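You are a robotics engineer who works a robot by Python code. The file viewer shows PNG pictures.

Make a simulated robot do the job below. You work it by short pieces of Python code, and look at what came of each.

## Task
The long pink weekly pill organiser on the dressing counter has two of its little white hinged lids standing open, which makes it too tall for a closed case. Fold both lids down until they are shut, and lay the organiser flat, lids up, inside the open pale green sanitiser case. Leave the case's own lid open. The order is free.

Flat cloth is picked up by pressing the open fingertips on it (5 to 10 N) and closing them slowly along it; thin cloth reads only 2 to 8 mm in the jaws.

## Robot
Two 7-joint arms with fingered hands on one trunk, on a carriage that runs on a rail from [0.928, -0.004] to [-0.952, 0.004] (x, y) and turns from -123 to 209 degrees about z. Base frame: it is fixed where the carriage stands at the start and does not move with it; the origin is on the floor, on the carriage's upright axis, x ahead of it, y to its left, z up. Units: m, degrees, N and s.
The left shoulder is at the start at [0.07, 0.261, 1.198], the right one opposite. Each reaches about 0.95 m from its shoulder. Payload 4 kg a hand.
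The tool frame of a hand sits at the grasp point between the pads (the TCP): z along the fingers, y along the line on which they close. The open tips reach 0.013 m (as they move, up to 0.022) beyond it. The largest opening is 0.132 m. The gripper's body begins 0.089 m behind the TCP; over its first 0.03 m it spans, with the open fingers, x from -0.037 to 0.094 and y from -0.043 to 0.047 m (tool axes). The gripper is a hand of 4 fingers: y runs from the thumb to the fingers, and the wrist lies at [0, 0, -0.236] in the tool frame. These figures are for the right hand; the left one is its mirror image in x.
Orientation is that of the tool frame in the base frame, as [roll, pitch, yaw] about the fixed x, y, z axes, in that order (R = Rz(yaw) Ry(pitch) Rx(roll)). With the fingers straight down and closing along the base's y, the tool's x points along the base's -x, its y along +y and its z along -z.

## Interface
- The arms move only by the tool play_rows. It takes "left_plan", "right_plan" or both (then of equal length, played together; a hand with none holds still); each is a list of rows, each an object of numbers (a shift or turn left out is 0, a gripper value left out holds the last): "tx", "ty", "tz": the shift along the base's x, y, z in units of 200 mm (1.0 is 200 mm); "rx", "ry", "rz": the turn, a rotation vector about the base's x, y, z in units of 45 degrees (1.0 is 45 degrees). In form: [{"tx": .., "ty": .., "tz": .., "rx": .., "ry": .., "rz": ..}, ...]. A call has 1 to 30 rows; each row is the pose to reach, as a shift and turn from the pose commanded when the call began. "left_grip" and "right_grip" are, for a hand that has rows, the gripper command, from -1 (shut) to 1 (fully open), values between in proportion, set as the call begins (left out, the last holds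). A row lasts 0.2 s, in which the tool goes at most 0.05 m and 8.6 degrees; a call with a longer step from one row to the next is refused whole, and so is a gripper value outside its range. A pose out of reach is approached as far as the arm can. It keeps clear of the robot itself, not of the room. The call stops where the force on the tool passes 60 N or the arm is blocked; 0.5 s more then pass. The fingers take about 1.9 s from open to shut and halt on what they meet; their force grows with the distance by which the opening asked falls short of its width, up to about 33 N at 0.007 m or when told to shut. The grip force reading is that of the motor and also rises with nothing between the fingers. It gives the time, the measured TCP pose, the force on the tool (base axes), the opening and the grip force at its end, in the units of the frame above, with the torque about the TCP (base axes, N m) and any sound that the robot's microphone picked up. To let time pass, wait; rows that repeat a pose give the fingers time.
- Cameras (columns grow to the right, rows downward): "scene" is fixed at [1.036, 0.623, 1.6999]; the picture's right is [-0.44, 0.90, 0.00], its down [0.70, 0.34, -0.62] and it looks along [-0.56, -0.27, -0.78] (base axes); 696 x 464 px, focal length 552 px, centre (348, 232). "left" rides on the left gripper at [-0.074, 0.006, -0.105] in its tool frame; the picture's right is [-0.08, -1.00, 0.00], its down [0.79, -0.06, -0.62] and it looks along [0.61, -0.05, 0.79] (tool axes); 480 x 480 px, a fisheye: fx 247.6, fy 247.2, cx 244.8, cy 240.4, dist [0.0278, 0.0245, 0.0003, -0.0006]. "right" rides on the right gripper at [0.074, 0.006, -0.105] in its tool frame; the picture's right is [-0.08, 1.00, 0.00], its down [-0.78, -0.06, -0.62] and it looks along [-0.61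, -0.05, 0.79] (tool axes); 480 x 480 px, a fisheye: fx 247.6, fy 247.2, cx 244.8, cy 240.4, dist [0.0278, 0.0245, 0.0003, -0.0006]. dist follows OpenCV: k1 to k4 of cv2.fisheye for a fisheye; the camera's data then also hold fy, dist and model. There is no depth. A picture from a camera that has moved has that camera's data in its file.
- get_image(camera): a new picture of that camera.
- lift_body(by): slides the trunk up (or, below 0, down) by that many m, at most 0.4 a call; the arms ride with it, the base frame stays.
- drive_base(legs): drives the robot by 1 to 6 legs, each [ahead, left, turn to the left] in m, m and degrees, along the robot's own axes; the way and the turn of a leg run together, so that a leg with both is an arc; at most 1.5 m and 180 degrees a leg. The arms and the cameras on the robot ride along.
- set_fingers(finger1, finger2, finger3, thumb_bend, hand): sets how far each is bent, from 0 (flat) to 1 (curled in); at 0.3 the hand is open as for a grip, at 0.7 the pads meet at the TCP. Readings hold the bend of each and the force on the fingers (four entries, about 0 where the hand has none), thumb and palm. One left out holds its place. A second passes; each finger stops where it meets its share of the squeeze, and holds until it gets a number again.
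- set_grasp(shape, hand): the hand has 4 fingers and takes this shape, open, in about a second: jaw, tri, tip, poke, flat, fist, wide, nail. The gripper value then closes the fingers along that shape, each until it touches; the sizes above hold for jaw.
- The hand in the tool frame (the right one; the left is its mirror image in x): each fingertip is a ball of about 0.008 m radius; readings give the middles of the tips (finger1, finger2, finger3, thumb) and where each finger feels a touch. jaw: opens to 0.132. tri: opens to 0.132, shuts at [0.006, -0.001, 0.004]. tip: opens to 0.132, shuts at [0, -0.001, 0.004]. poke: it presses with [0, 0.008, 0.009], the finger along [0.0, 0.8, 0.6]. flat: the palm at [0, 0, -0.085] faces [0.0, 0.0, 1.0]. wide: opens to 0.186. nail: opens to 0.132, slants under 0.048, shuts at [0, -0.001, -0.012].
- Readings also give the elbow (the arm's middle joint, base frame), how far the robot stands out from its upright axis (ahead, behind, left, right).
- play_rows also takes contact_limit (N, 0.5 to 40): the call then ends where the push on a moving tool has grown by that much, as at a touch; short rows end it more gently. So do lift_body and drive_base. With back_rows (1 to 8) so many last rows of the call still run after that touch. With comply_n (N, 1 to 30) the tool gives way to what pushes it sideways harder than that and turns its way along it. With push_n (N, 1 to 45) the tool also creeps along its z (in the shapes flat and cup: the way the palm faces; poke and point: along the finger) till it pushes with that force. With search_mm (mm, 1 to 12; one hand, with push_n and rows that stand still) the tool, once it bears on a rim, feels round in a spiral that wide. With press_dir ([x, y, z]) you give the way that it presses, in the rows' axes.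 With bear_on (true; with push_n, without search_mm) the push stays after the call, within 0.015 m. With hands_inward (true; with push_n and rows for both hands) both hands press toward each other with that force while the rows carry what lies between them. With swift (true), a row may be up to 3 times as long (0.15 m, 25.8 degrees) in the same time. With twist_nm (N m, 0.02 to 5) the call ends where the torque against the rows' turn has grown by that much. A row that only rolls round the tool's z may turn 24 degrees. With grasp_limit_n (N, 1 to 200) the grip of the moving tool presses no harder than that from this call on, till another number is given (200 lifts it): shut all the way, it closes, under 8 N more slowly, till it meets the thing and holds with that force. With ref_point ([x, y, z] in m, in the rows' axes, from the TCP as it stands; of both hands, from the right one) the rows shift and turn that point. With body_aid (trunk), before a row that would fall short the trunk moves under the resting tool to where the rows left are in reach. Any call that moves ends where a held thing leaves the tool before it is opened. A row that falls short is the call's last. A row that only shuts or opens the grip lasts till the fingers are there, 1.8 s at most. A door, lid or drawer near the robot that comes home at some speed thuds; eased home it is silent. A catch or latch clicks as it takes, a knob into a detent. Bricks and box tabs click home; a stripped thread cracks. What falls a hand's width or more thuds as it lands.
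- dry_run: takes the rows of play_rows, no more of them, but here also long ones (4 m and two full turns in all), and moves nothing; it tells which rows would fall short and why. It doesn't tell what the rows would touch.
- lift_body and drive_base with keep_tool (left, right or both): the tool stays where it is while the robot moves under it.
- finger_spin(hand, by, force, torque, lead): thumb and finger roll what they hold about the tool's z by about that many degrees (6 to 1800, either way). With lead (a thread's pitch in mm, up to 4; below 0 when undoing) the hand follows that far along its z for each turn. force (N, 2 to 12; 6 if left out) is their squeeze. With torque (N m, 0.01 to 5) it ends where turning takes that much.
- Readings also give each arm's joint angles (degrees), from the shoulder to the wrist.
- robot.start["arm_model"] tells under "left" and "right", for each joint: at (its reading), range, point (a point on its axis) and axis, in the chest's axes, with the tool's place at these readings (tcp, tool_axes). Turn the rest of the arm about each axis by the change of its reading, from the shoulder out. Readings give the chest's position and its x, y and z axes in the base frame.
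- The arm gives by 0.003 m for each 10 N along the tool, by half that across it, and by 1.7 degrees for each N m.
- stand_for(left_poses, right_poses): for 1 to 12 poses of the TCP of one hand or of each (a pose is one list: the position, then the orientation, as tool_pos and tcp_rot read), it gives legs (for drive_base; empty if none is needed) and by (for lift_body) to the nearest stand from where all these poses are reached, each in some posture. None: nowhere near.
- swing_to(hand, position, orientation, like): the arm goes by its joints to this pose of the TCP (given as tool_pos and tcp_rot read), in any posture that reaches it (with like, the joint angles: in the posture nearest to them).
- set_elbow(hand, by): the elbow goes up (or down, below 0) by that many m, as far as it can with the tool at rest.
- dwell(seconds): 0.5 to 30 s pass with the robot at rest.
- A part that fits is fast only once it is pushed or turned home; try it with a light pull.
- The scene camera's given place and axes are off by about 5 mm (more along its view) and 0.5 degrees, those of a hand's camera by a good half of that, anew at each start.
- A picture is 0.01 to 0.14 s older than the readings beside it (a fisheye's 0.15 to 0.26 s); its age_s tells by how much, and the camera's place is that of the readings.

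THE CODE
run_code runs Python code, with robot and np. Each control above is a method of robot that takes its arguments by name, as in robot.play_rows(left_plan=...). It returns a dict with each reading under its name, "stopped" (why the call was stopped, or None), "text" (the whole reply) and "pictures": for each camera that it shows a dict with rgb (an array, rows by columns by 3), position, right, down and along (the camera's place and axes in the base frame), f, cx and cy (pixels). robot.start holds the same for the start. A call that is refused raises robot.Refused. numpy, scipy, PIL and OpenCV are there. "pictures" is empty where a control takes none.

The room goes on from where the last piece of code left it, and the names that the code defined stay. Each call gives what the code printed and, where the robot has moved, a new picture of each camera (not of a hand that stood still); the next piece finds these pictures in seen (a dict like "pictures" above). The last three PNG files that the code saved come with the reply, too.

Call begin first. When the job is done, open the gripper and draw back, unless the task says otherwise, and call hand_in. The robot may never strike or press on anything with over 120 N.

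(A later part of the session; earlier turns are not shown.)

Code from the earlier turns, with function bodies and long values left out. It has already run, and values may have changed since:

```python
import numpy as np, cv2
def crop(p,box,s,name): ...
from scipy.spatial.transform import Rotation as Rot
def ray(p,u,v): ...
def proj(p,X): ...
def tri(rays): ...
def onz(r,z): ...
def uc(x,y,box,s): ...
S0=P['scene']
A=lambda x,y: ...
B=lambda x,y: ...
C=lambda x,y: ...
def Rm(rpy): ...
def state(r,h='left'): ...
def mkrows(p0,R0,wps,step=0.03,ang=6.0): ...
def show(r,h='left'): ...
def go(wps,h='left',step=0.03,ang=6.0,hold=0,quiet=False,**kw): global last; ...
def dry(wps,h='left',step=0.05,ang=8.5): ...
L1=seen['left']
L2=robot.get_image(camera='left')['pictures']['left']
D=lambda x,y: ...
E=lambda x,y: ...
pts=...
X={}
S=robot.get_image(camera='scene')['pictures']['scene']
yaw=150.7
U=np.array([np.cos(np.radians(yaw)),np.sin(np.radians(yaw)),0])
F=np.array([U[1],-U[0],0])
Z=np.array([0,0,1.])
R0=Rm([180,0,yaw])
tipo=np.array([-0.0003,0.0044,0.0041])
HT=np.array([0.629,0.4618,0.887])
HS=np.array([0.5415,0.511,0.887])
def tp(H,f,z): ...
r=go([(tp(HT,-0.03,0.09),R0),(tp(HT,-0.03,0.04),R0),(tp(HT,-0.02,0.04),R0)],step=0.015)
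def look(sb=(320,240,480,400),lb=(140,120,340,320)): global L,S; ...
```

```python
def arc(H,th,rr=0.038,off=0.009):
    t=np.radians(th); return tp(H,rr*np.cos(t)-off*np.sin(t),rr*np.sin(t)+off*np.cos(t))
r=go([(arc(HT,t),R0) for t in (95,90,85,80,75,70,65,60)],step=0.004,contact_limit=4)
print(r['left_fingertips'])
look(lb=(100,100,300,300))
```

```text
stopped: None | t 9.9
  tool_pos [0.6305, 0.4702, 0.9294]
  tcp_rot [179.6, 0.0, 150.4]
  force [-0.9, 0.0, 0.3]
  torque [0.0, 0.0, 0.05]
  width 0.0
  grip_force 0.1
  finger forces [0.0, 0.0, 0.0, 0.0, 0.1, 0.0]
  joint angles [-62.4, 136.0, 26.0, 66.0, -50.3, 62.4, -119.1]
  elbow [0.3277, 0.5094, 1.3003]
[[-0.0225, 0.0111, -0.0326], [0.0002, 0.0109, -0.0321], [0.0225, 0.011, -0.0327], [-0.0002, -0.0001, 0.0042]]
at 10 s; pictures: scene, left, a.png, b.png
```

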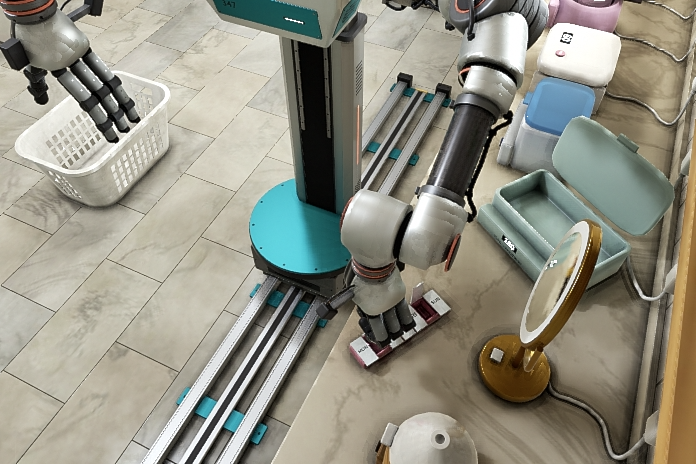

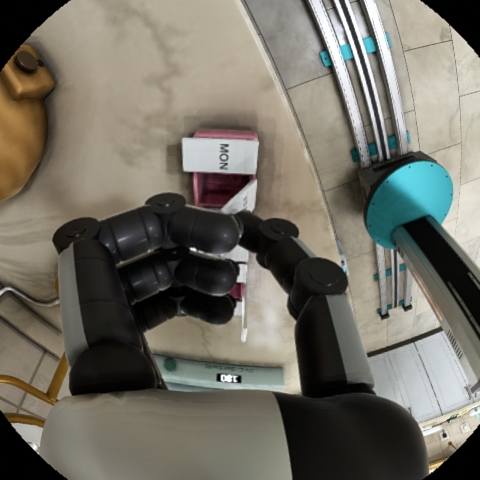

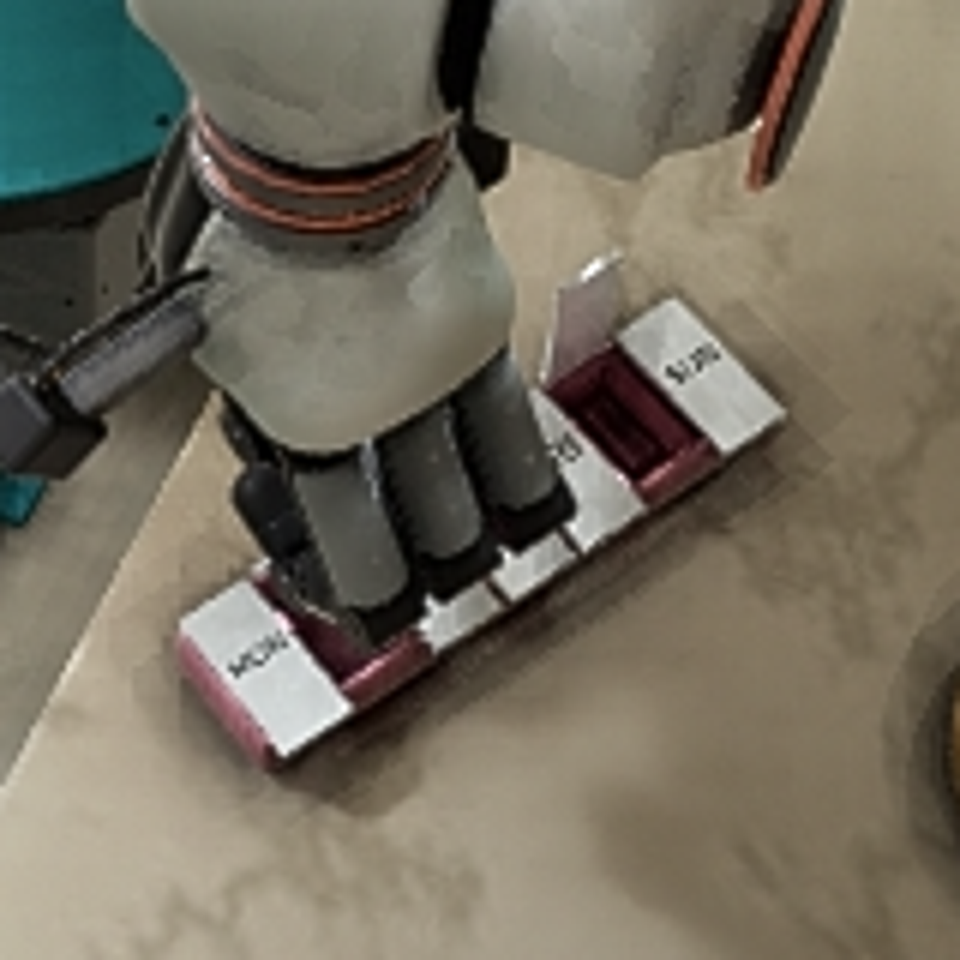

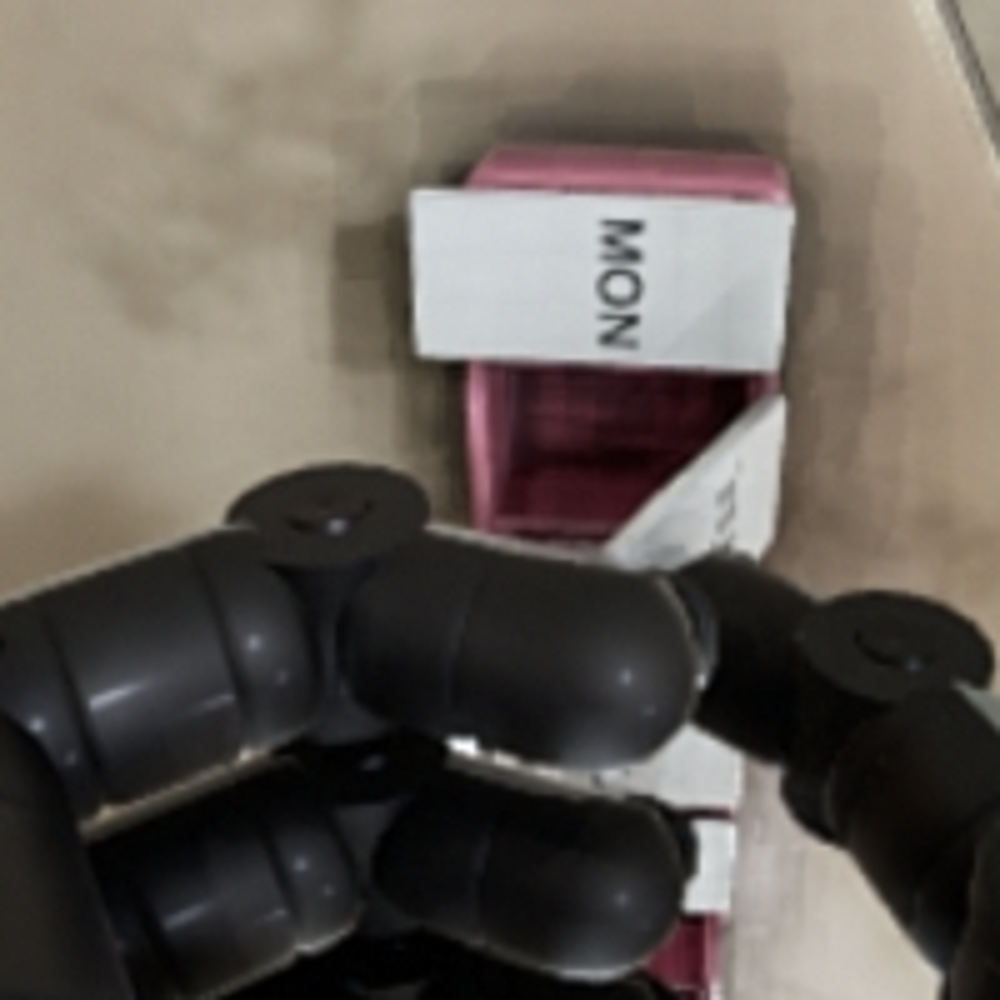

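```python
tipo=np.array([0,0.0,0.0042])
r=go([(arc(HT,t,rr),R0) for t,rr in ((55,.037),(48,.036),(40,.035),(32,.034),(24,.033),(16,.032),(10,.032))],step=0.005,contact_limit=4)
r=go([(tp(HT,0.031,0.003),R0)],step=0.002,contact_limit=4)
print(r['text'])
look(lb=(120,120,320,320))
```

```text
stopped: None | t 11.9
  tool_pos [0.6446, 0.4874, 0.9052]
  tcp_rot [-179.8, -0.1, 150.7]
  force [-0.6, 0.1, -0.4]
  torque [0.0, 0.01, 0.04]
  width 0.0
  grip_force 0.1
  finger forces [0.0, 0.0, 0.0, 0.0, 0.0, 0.1]
  joint angles [-66.3, 138.2, 22.5, 59.9, -43.3, 60.6, -125.0]
  elbow [0.3446, 0.5015, 1.2841]
stopped: stopped in row 6 (left hand): the force on the tool changed by as much as was asked; the commanded pose now lies on the row's line, as far along as the tool got | t 13.8
  tool_pos [0.6444, 0.4866, 0.8981]
  tcp_rot [-179.8, 0.0, 150.7]
  force [-0.2, -0.4, 0.9]
  torque [0.0, 0.01, -0.01]
  width 0.0
  grip_force 0.1
  finger forces [0.1, 0.0, 0.1, 0.0, 0.3, 0.0]
  joint angles [-66.7, 138.9, 20.6, 60.2, -41.4, 58.9, -125.8]
  elbow [0.3435, 0.4986, 1.2846]
  left_touch [None, None, None, [-0.001, 0.0025, 0.015]]
t: 13.8
left_tool_pos: [0.6444, 0.4866, 0.8981]
left_tcp_rot: [-179.8, 0.0, 150.7]
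left_force: [-0.2, -0.4, 0.9]
left_torque: [0.0, 0.01, -0.01]
left_width: 0.0
left_grip_force: 0.1
left_shape: poke
left_bend: [0.81, 0.81, 0.81, 0.34]
left_finger forces: [0.1, 0.0, 0.1, 0.0, 0.3, 0.0]
left_fingertips: [[-0.0225, 0.0111, -0.0326], [0.0002, 0.0109, -0.0321], [0.0225, 0.011, -0.0327], [-0.0005, -0.0002, 0.0031]]
left_touch: [-, -, -, [-0.001, 0.0025, 0.015]]
left_joint angles: [-66.7, 138.9, 20.6, 60.2, -41.4, 58.9, -125.8]
left_elbow: [0.3435, 0.4986, 1.2846]
right_tool_pos: [0.6325, 0.0111, 1.1919]
right_tcp_rot: [-180.0, 0.0, -180.0]
right_force: [-0.6, 0.5, -0.7]
right_torque: [-0.03, -0.01, 0.0]
right_width: 0.1317
right_grip_force: 0.2
right_shape: jaw
right_bend: [0.3, 0.3, 0.3, 0.3]
right_finger forces: [0.0, 0.0, 0.0, 0.1, 0.0, 0.0]
right_fingertips: [[0.0231, 0.0742, 0.005], [0.0, 0.0737, 0.0049], [-0.0226, 0.0735, 0.0045], [0.0001, -0.0747, 0.0039]]
right_joint angles: [101.7, -0.2, -67.5, 65.2, 91.8, -115.1, -21.8]
right_elbow: [0.4316, -0.2306, 1.2837]
left joints allow a turn about the tool's z of: [40.0, -300.0]
trunk travel left (down, up): [-0.676, 0.264]
robot x, y, heading: [0.0015, 0.0016, -0.1]
stands out: [1.138, 1.163, 0.599, 0.327]
chest position: [-0.0012, 0.0012, 1.1975]
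chest axes: [[1.0, 0.0, 0.0001], [0.0, 1.0, 0.0001], [-0.0001, -0.0001, 1.0]]
heard: click
stopped in row 6 (left hand): the force on the tool changed by as much as was asked; the commanded pose now lies on the row's line, as far along as the tool got
at 14 s; pictures: scene, left, a.png, b.png
```

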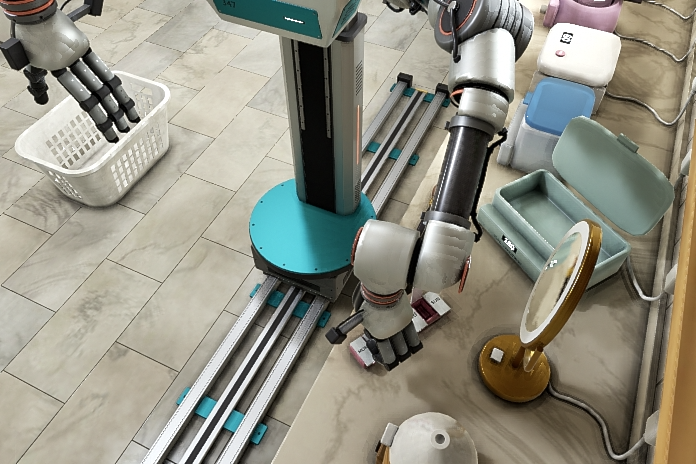

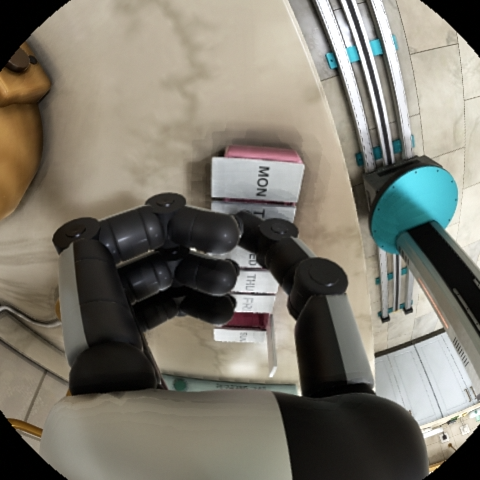

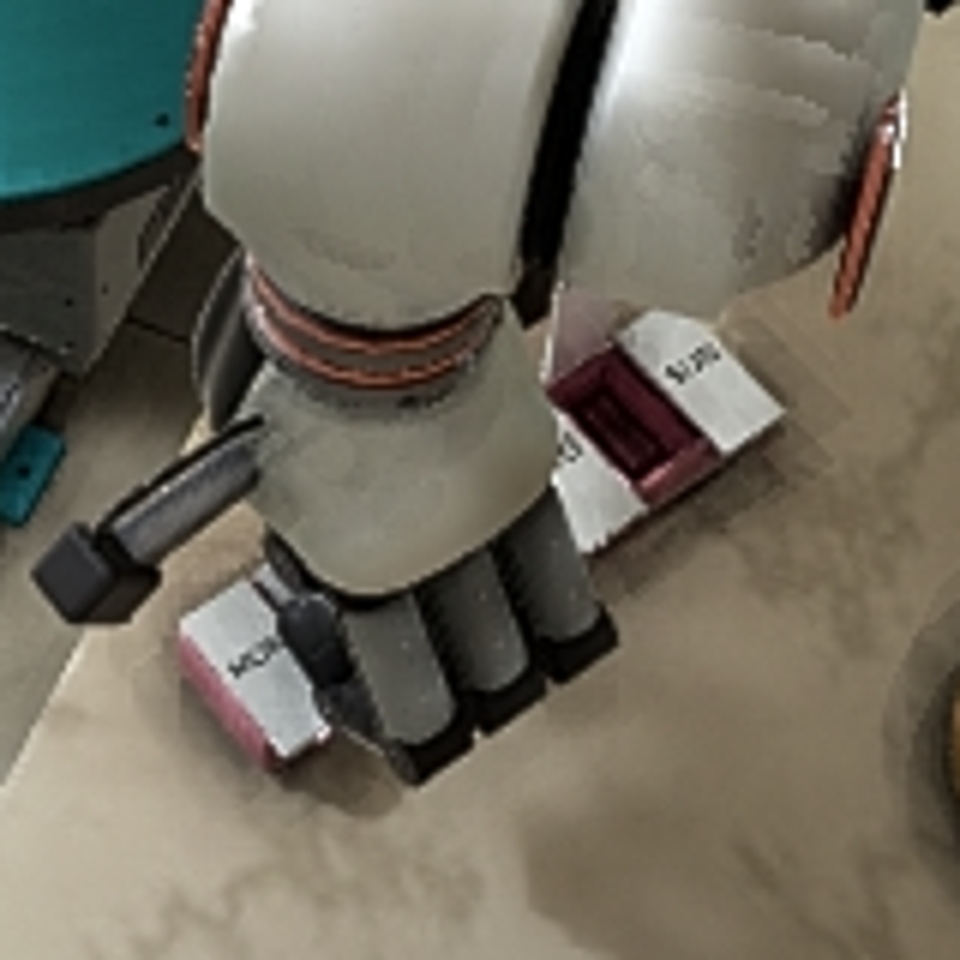

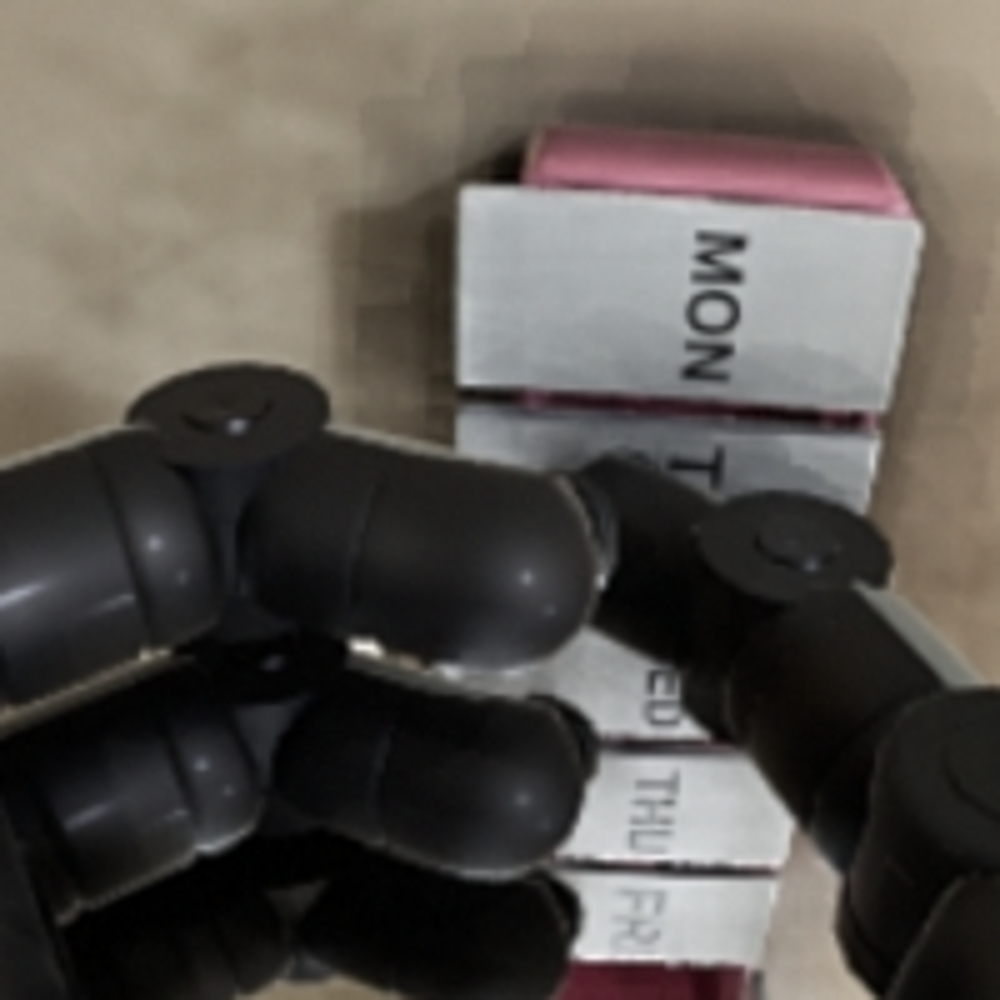

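```python
print('wrist px',proj(S,[0.6444,0.4866,1.134]))
for z in (1.10,1.134,1.16,1.2): print(z,onz(ray(S,467,275),z))
def show(r,h='left'):
    print('stopped:',r['stopped'],'| t',r.get('t'))
    for k in ('tool_pos','tcp_rot','force','torque','width','grip_force','finger forces','touch','joint angles','elbow'):
        print(' ',k,r.get(h+'_'+k))
    for l in r['text'].split('\n'):
        if 'heard' in l or 'allow a turn' in l: print(' ',l)
r=go([(tp(HT,0.031,0.03),R0),(tp(HT,0.0,0.09),R0)],step=0.015)
look(lb=(120,80,320,280))
# mirror outline on plane y=const
for y in (0.68,0.70):
    for uv in [(585,220),(524,343),(535,275),(568,300)]:
        o,d=ray(S0,*uv); print(y,uv,o+d*(y-o[1])/d[1])
```

```text
wrist px [385.7417 255.5235]
1.1 [0.6035 0.5867 1.1   ]
1.134 [0.628  0.5887 1.134 ]
1.16 [0.6468 0.5903 1.16  ]
1.2 [0.6756 0.5927 1.2   ]
stopped: None | t 15.6
  tool_pos [0.6277, 0.4621, 0.9809]
  tcp_rot [179.9, 0.1, 150.8]
  force [-0.8, -0.5, -0.2]
  torque [-0.01, 0.0, 0.01]
  width 0.0
  grip_force 0.0
  finger forces [0.0, 0.0, 0.0, 0.0, 0.0, 0.0]
  touch None
  joint angles [-54.2, 138.8, 18.7, 68.5, -44.0, 63.9, -120.3]
  elbow [0.32, 0.4992, 1.3437]
  left joints allow a turn about the tool's z of: [50.0, -300.0]
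0.68 (585, 220) [0.6343 0.68   1.2948]
0.68 (524, 343) [0.6609 0.68   1.089 ]
0.68 (535, 275) [0.4221 0.68   0.9184]
0.68 (568, 300) [0.7521 0.68   1.3229]
0.7 (585, 220) [0.4933 0.7    1.1526]
0.7 (524, 343) [0.5293 0.7    0.8747]
0.7 (535, 275) [0.2067 0.7    0.6442]
0.7 (568, 300) [0.6525 0.7    1.1906]
at 16 s; pictures: scene, left, a.png, b.png
```

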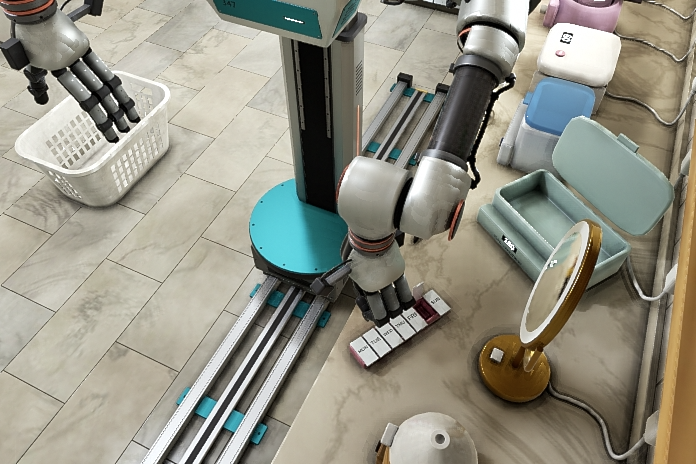

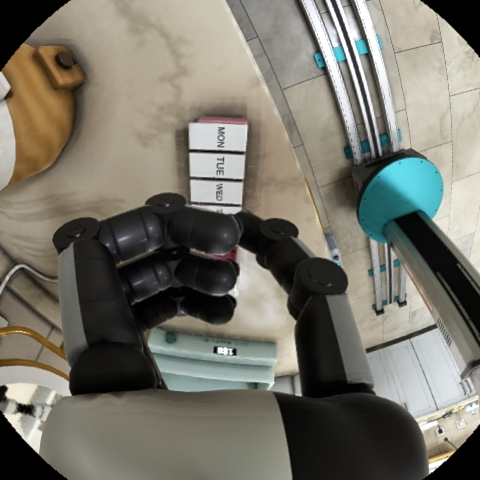

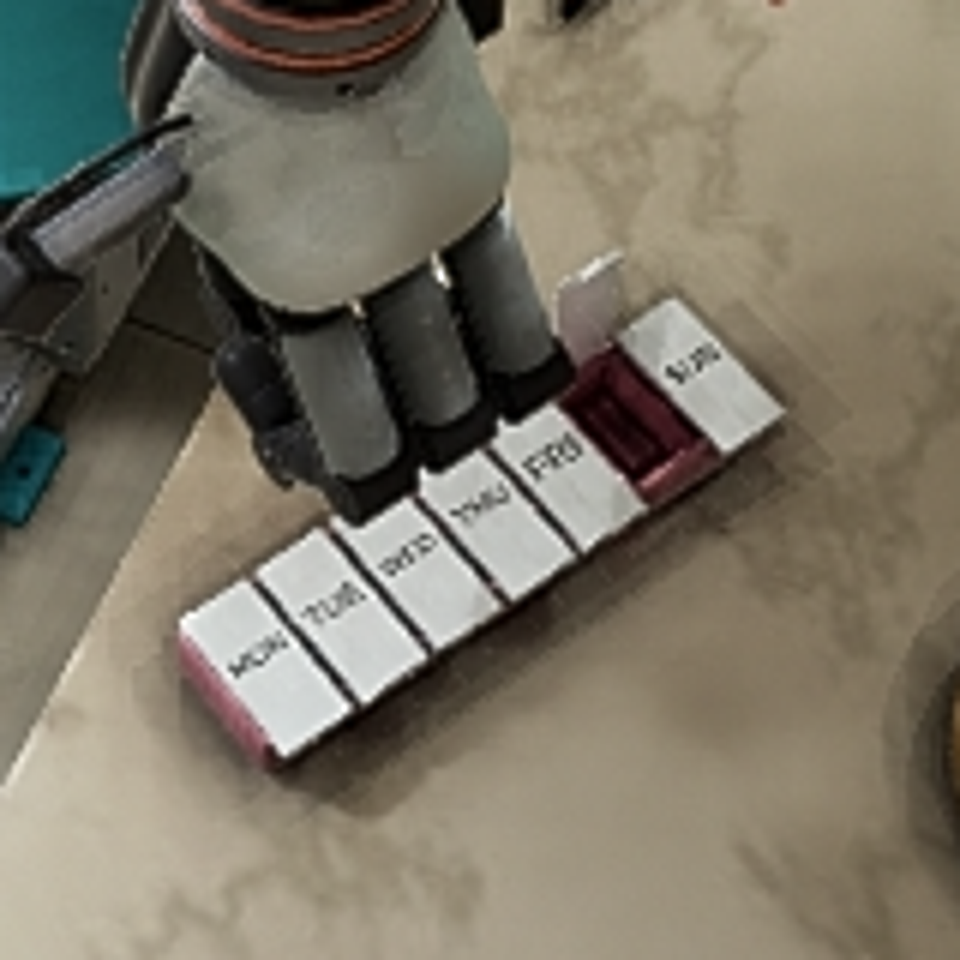

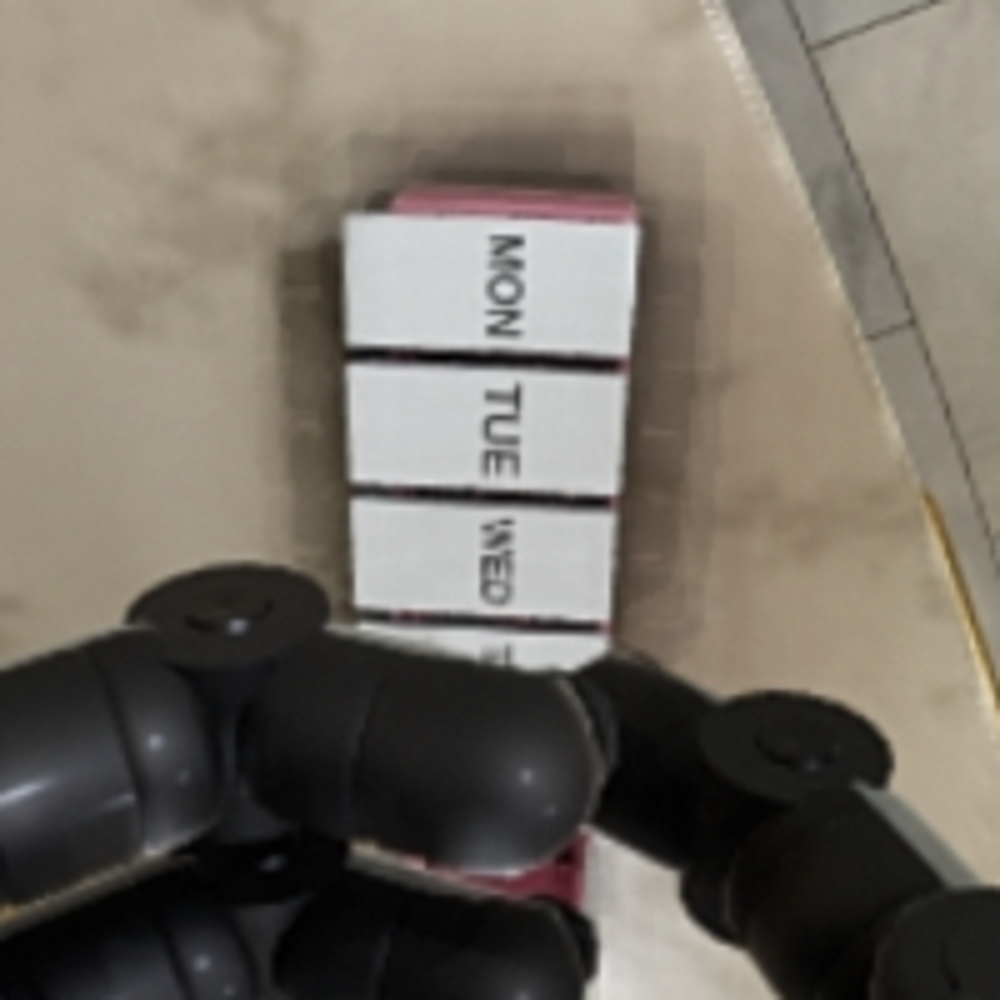

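```python
Rv=R0
R0=Rv*Rot.from_euler('x',-8,degrees=True); print(R0.apply([0,0,1]))
r=go([(tp(HS,-0.03,0.09),R0),(tp(HS,-0.03,0.04),R0),(tp(HS,-0.02,0.04),R0)],step=0.015)
r=go([(arc(HS,t),R0) for t in (95,90,85,80,75,70,65,60)],step=0.004,contact_limit=4)
look(lb=(120,100,320,300))
```

```text
[ 0.0681  0.1214 -0.9903]
stopped: None | t 18.3
  tool_pos [0.5314, 0.4944, 0.9302]
  tcp_rot [172.0, -0.2, 150.6]
  force [0.7, 0.0, -0.9]
  torque [-0.02, 0.02, 0.04]
  width 0.0
  grip_force 0.0
  finger forces [0.0, 0.0, 0.1, 0.0, 0.0, 0.1]
  touch None
  joint angles [-41.7, 132.2, 5.7, 92.2, -62.1, 48.9, -105.9]
  elbow [0.2626, 0.5352, 1.3649]
  left joints allow a turn about the tool's z of: [70.0, -290.0]
stopped: None | t 20.5
  tool_pos [0.5454, 0.5202, 0.9294]
  tcp_rot [171.9, -0.2, 150.6]
  force [-0.2, 0.0, -0.5]
  torque [0.01, 0.01, 0.0]
  width 0.0
  grip_force 0.0
  finger forces [0.0, 0.0, 0.0, 0.1, 0.0, 0.0]
  touch None
  joint angles [-43.8, 130.6, 6.8, 86.8, -60.5, 50.5, -111.1]
  elbow [0.2607, 0.5447, 1.3521]
  left joints allow a turn about the tool's z of: [60.0, -300.0]
at 21 s; pictures: scene, left, a.png, b.png
```

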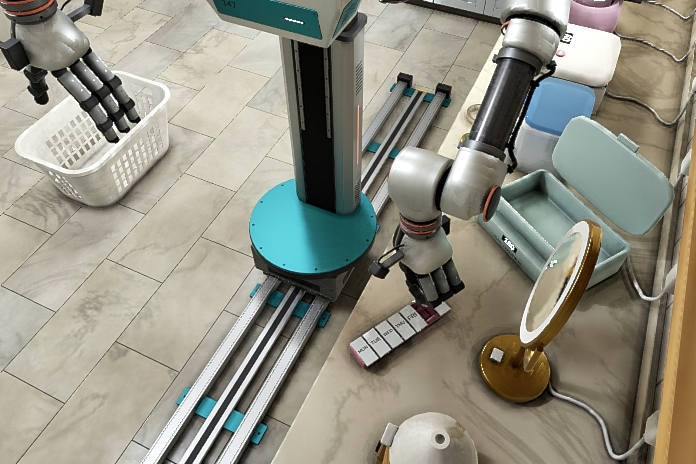

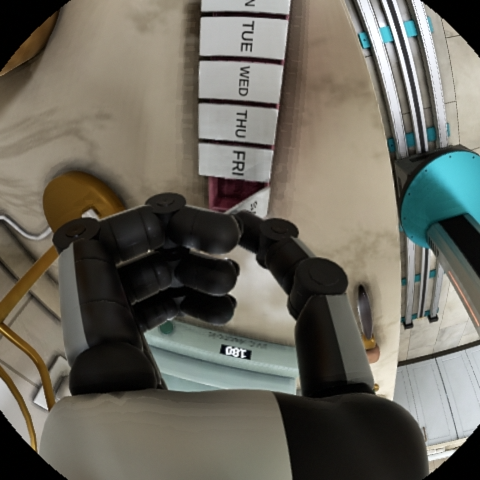

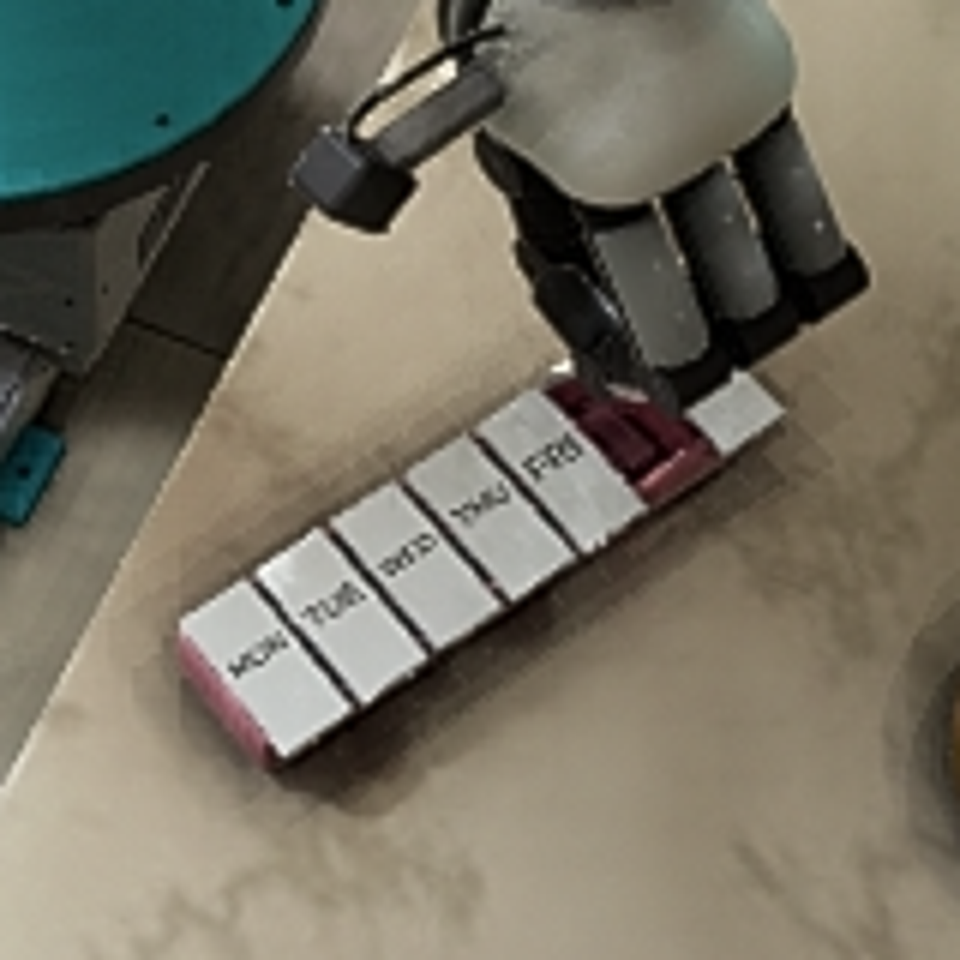

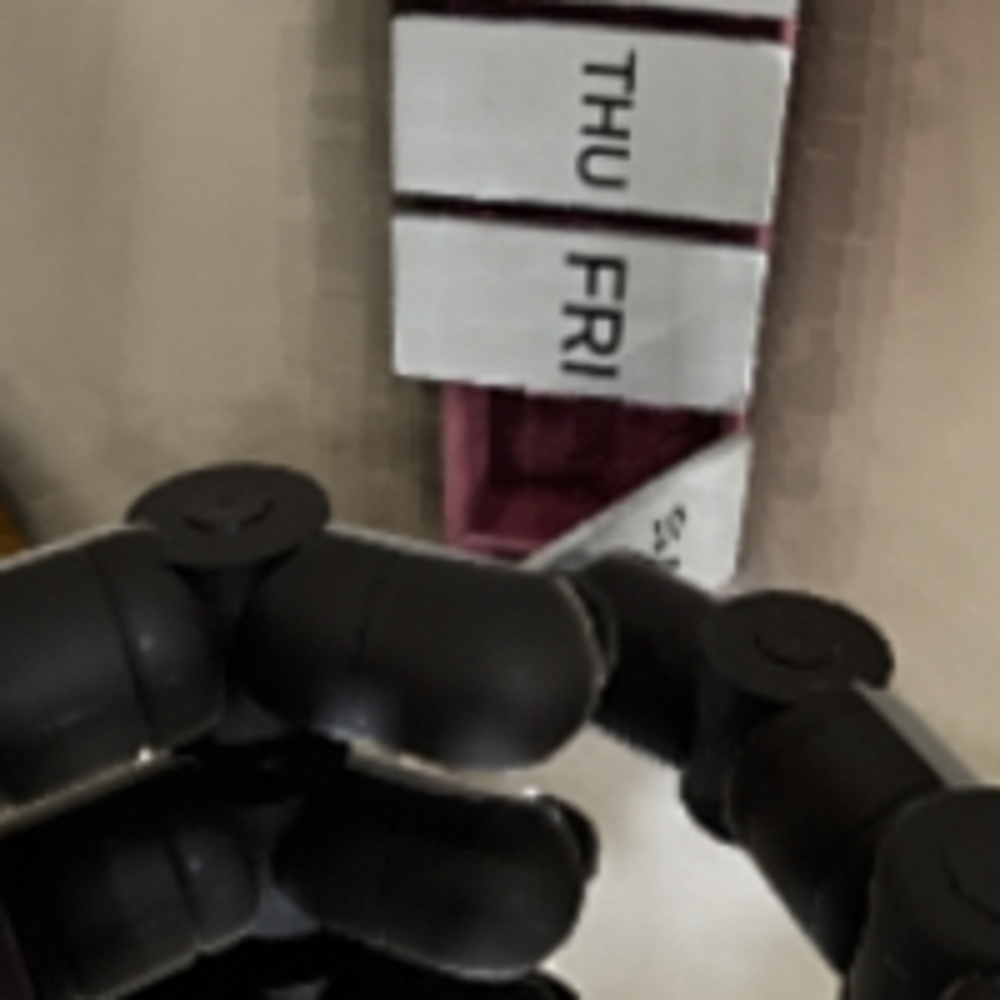

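```python
r=go([(arc(HS,t,rr),R0) for t,rr in ((55,.037),(48,.036),(40,.035),(32,.034),(24,.033),(16,.032),(10,.032))],step=0.005,contact_limit=4)
r=go([(tp(HS,0.031,0.003),R0)],step=0.002,contact_limit=4)
r=go([(tp(HS,0.031,0.03),R0),(tp(HS,0.0,0.10),R0)],step=0.015)
look(lb=(120,40,340,260))
```

```text
stopped: None | t 22.3
  tool_pos [0.5562, 0.5376, 0.9058]
  tcp_rot [171.9, 0.3, 150.7]
  force [-0.2, -1.0, 0.6]
  torque [0.03, -0.03, -0.01]
  width 0.0
  grip_force 0.1
  finger forces [0.1, 0.0, 0.0, 0.1, 0.0, 0.0]
  touch None
  joint angles [-48.7, 129.6, 8.4, 82.7, -59.7, 48.3, -113.9]
  elbow [0.2729, 0.5451, 1.3291]
  left joints allow a turn about the tool's z of: [60.0, -300.0]
stopped: stopped in row 6 (left hand): the force on the tool changed by as much as was asked; the commanded pose now lies on the row's line, as far along as the tool got | t 24.1
  tool_pos [0.5578, 0.5349, 0.8976]
  tcp_rot [172.4, 0.3, 150.7]
  force [-0.4, 0.2, 0.6]
  torque [0.01, 0.0, 0.02]
  width 0.0
  grip_force 0.2
  finger forces [0.1, 0.0, 0.0, 0.0, 0.8, 0.1]
  touch [None, None, None, [0.0016, 0.0039, 0.0141]]
  joint angles [-50.2, 129.7, 8.9, 82.0, -59.3, 48.0, -114.3]
  elbow [0.2783, 0.5458, 1.3291]
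  left joints allow a turn about the tool's z of: [60.0, -300.0]
  heard: click
stopped: None | t 26.2
  tool_pos [0.5403, 0.5108, 0.9895]
  tcp_rot [171.9, -0.2, 150.7]
  force [-1.0, -1.0, -1.0]
  torque [0.02, 0.04, 0.03]
  width 0.0
  grip_force 0.0
  finger forces [0.0, 0.0, 0.1, 0.0, 0.0, 0.1]
  touch None
  joint angles [-35.3, 130.9, 6.2, 89.1, -60.0, 57.1, -110.9]
  elbow [0.2358, 0.5391, 1.3818]
  left joints allow a turn about the tool's z of: [60.0, -290.0]
at 26 s; pictures: scene, left, a.png, b.png
```

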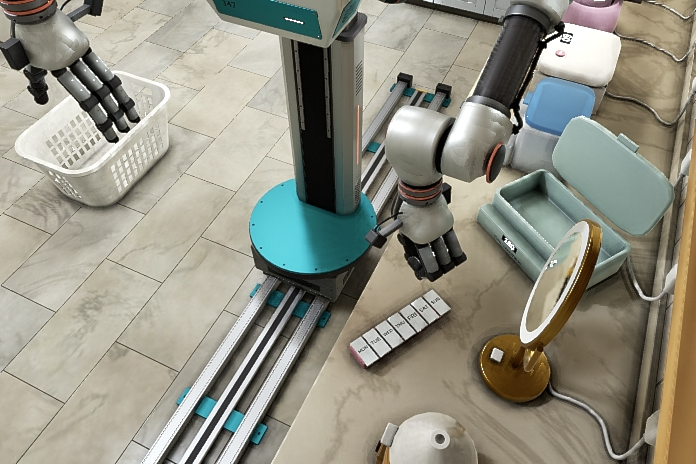

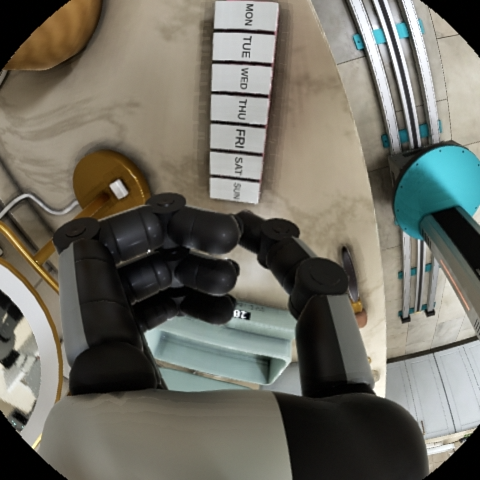

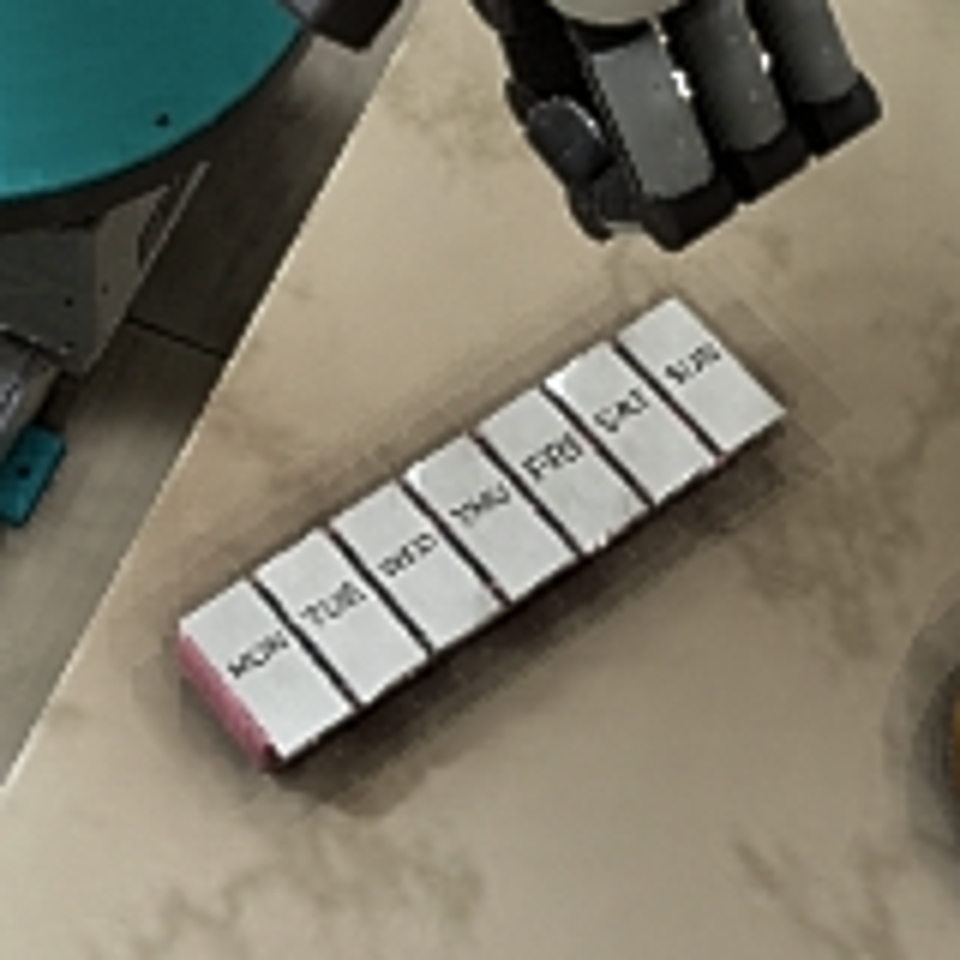

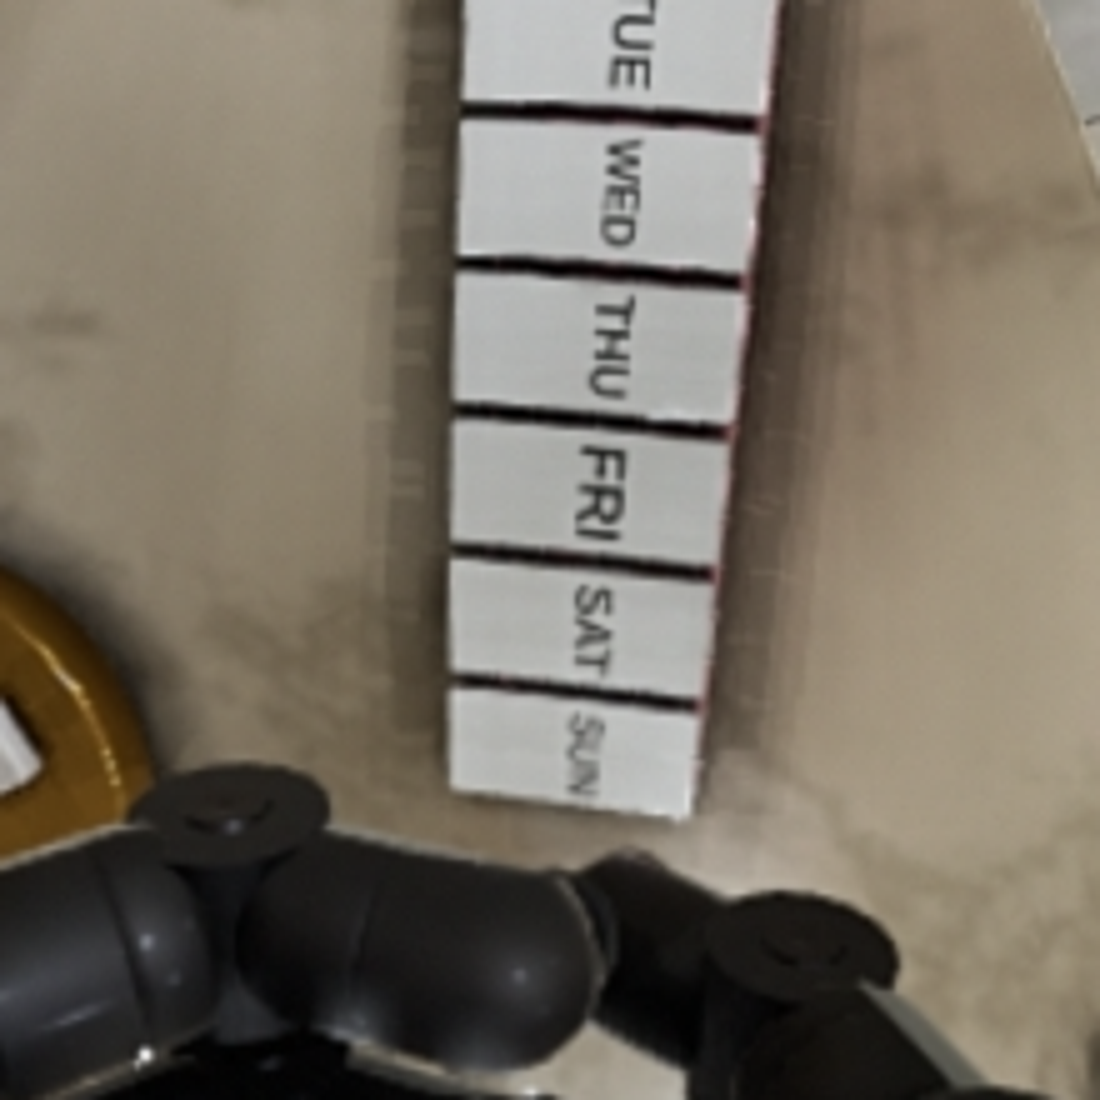

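```python
r=go([([0.50,0.50,1.08],Rv)],quiet=True)
r=robot.set_grasp(shape='jaw',hand='left'); last=r
r=go([([0.44,0.55,1.08],Rv)])
L3=robot.get_image(camera='left')['pictures']['left']
r=go([([0.36,0.60,1.10],Rv)])
L4=robot.get_image(camera='left')['pictures']['left']
crop(L3,(90,140,350,400),4,'a.png');crop(L4,(80,60,360,340),4,'b.png')
```

```text
stopped: None | t 29.6
  tool_pos [0.4396, 0.551, 1.0798]
  tcp_rot [-179.8, 0.1, 151.1]
  force [0.0, 0.5, -0.3]
  torque [-0.01, -0.04, -0.03]
  width 0.1318
  grip_force 0.2
  finger forces [0.0, 0.0, 0.0, 0.0, 0.0, 0.0]
  touch None
  joint angles [-4.4, 119.9, -7.8, 94.2, -60.2, 76.8, -119.1]
  elbow [0.1157, 0.5843, 1.3764]
  left joints allow a turn about the tool's z of: [60.0, -310.0]
stopped: None | t 31.0
  tool_pos [0.3607, 0.5993, 1.0985]
  tcp_rot [-180.0, -0.2, 150.6]
  force [0.6, 0.2, 0.7]
  torque [-0.02, 0.01, 0.0]
  width 0.1318
  grip_force 0.1
  finger forces [0.0, 0.0, 0.0, 0.0, 0.1, 0.0]
  touch None
  joint angles [22.2, 119.7, -29.8, 97.6, -63.4, 82.5, -126.9]
  elbow [0.0322, 0.5915, 1.3637]
  left joints allow a turn about the tool's z of: [50.0, -320.0]
at 31 s; pictures: scene, left, a.png, b.png
```

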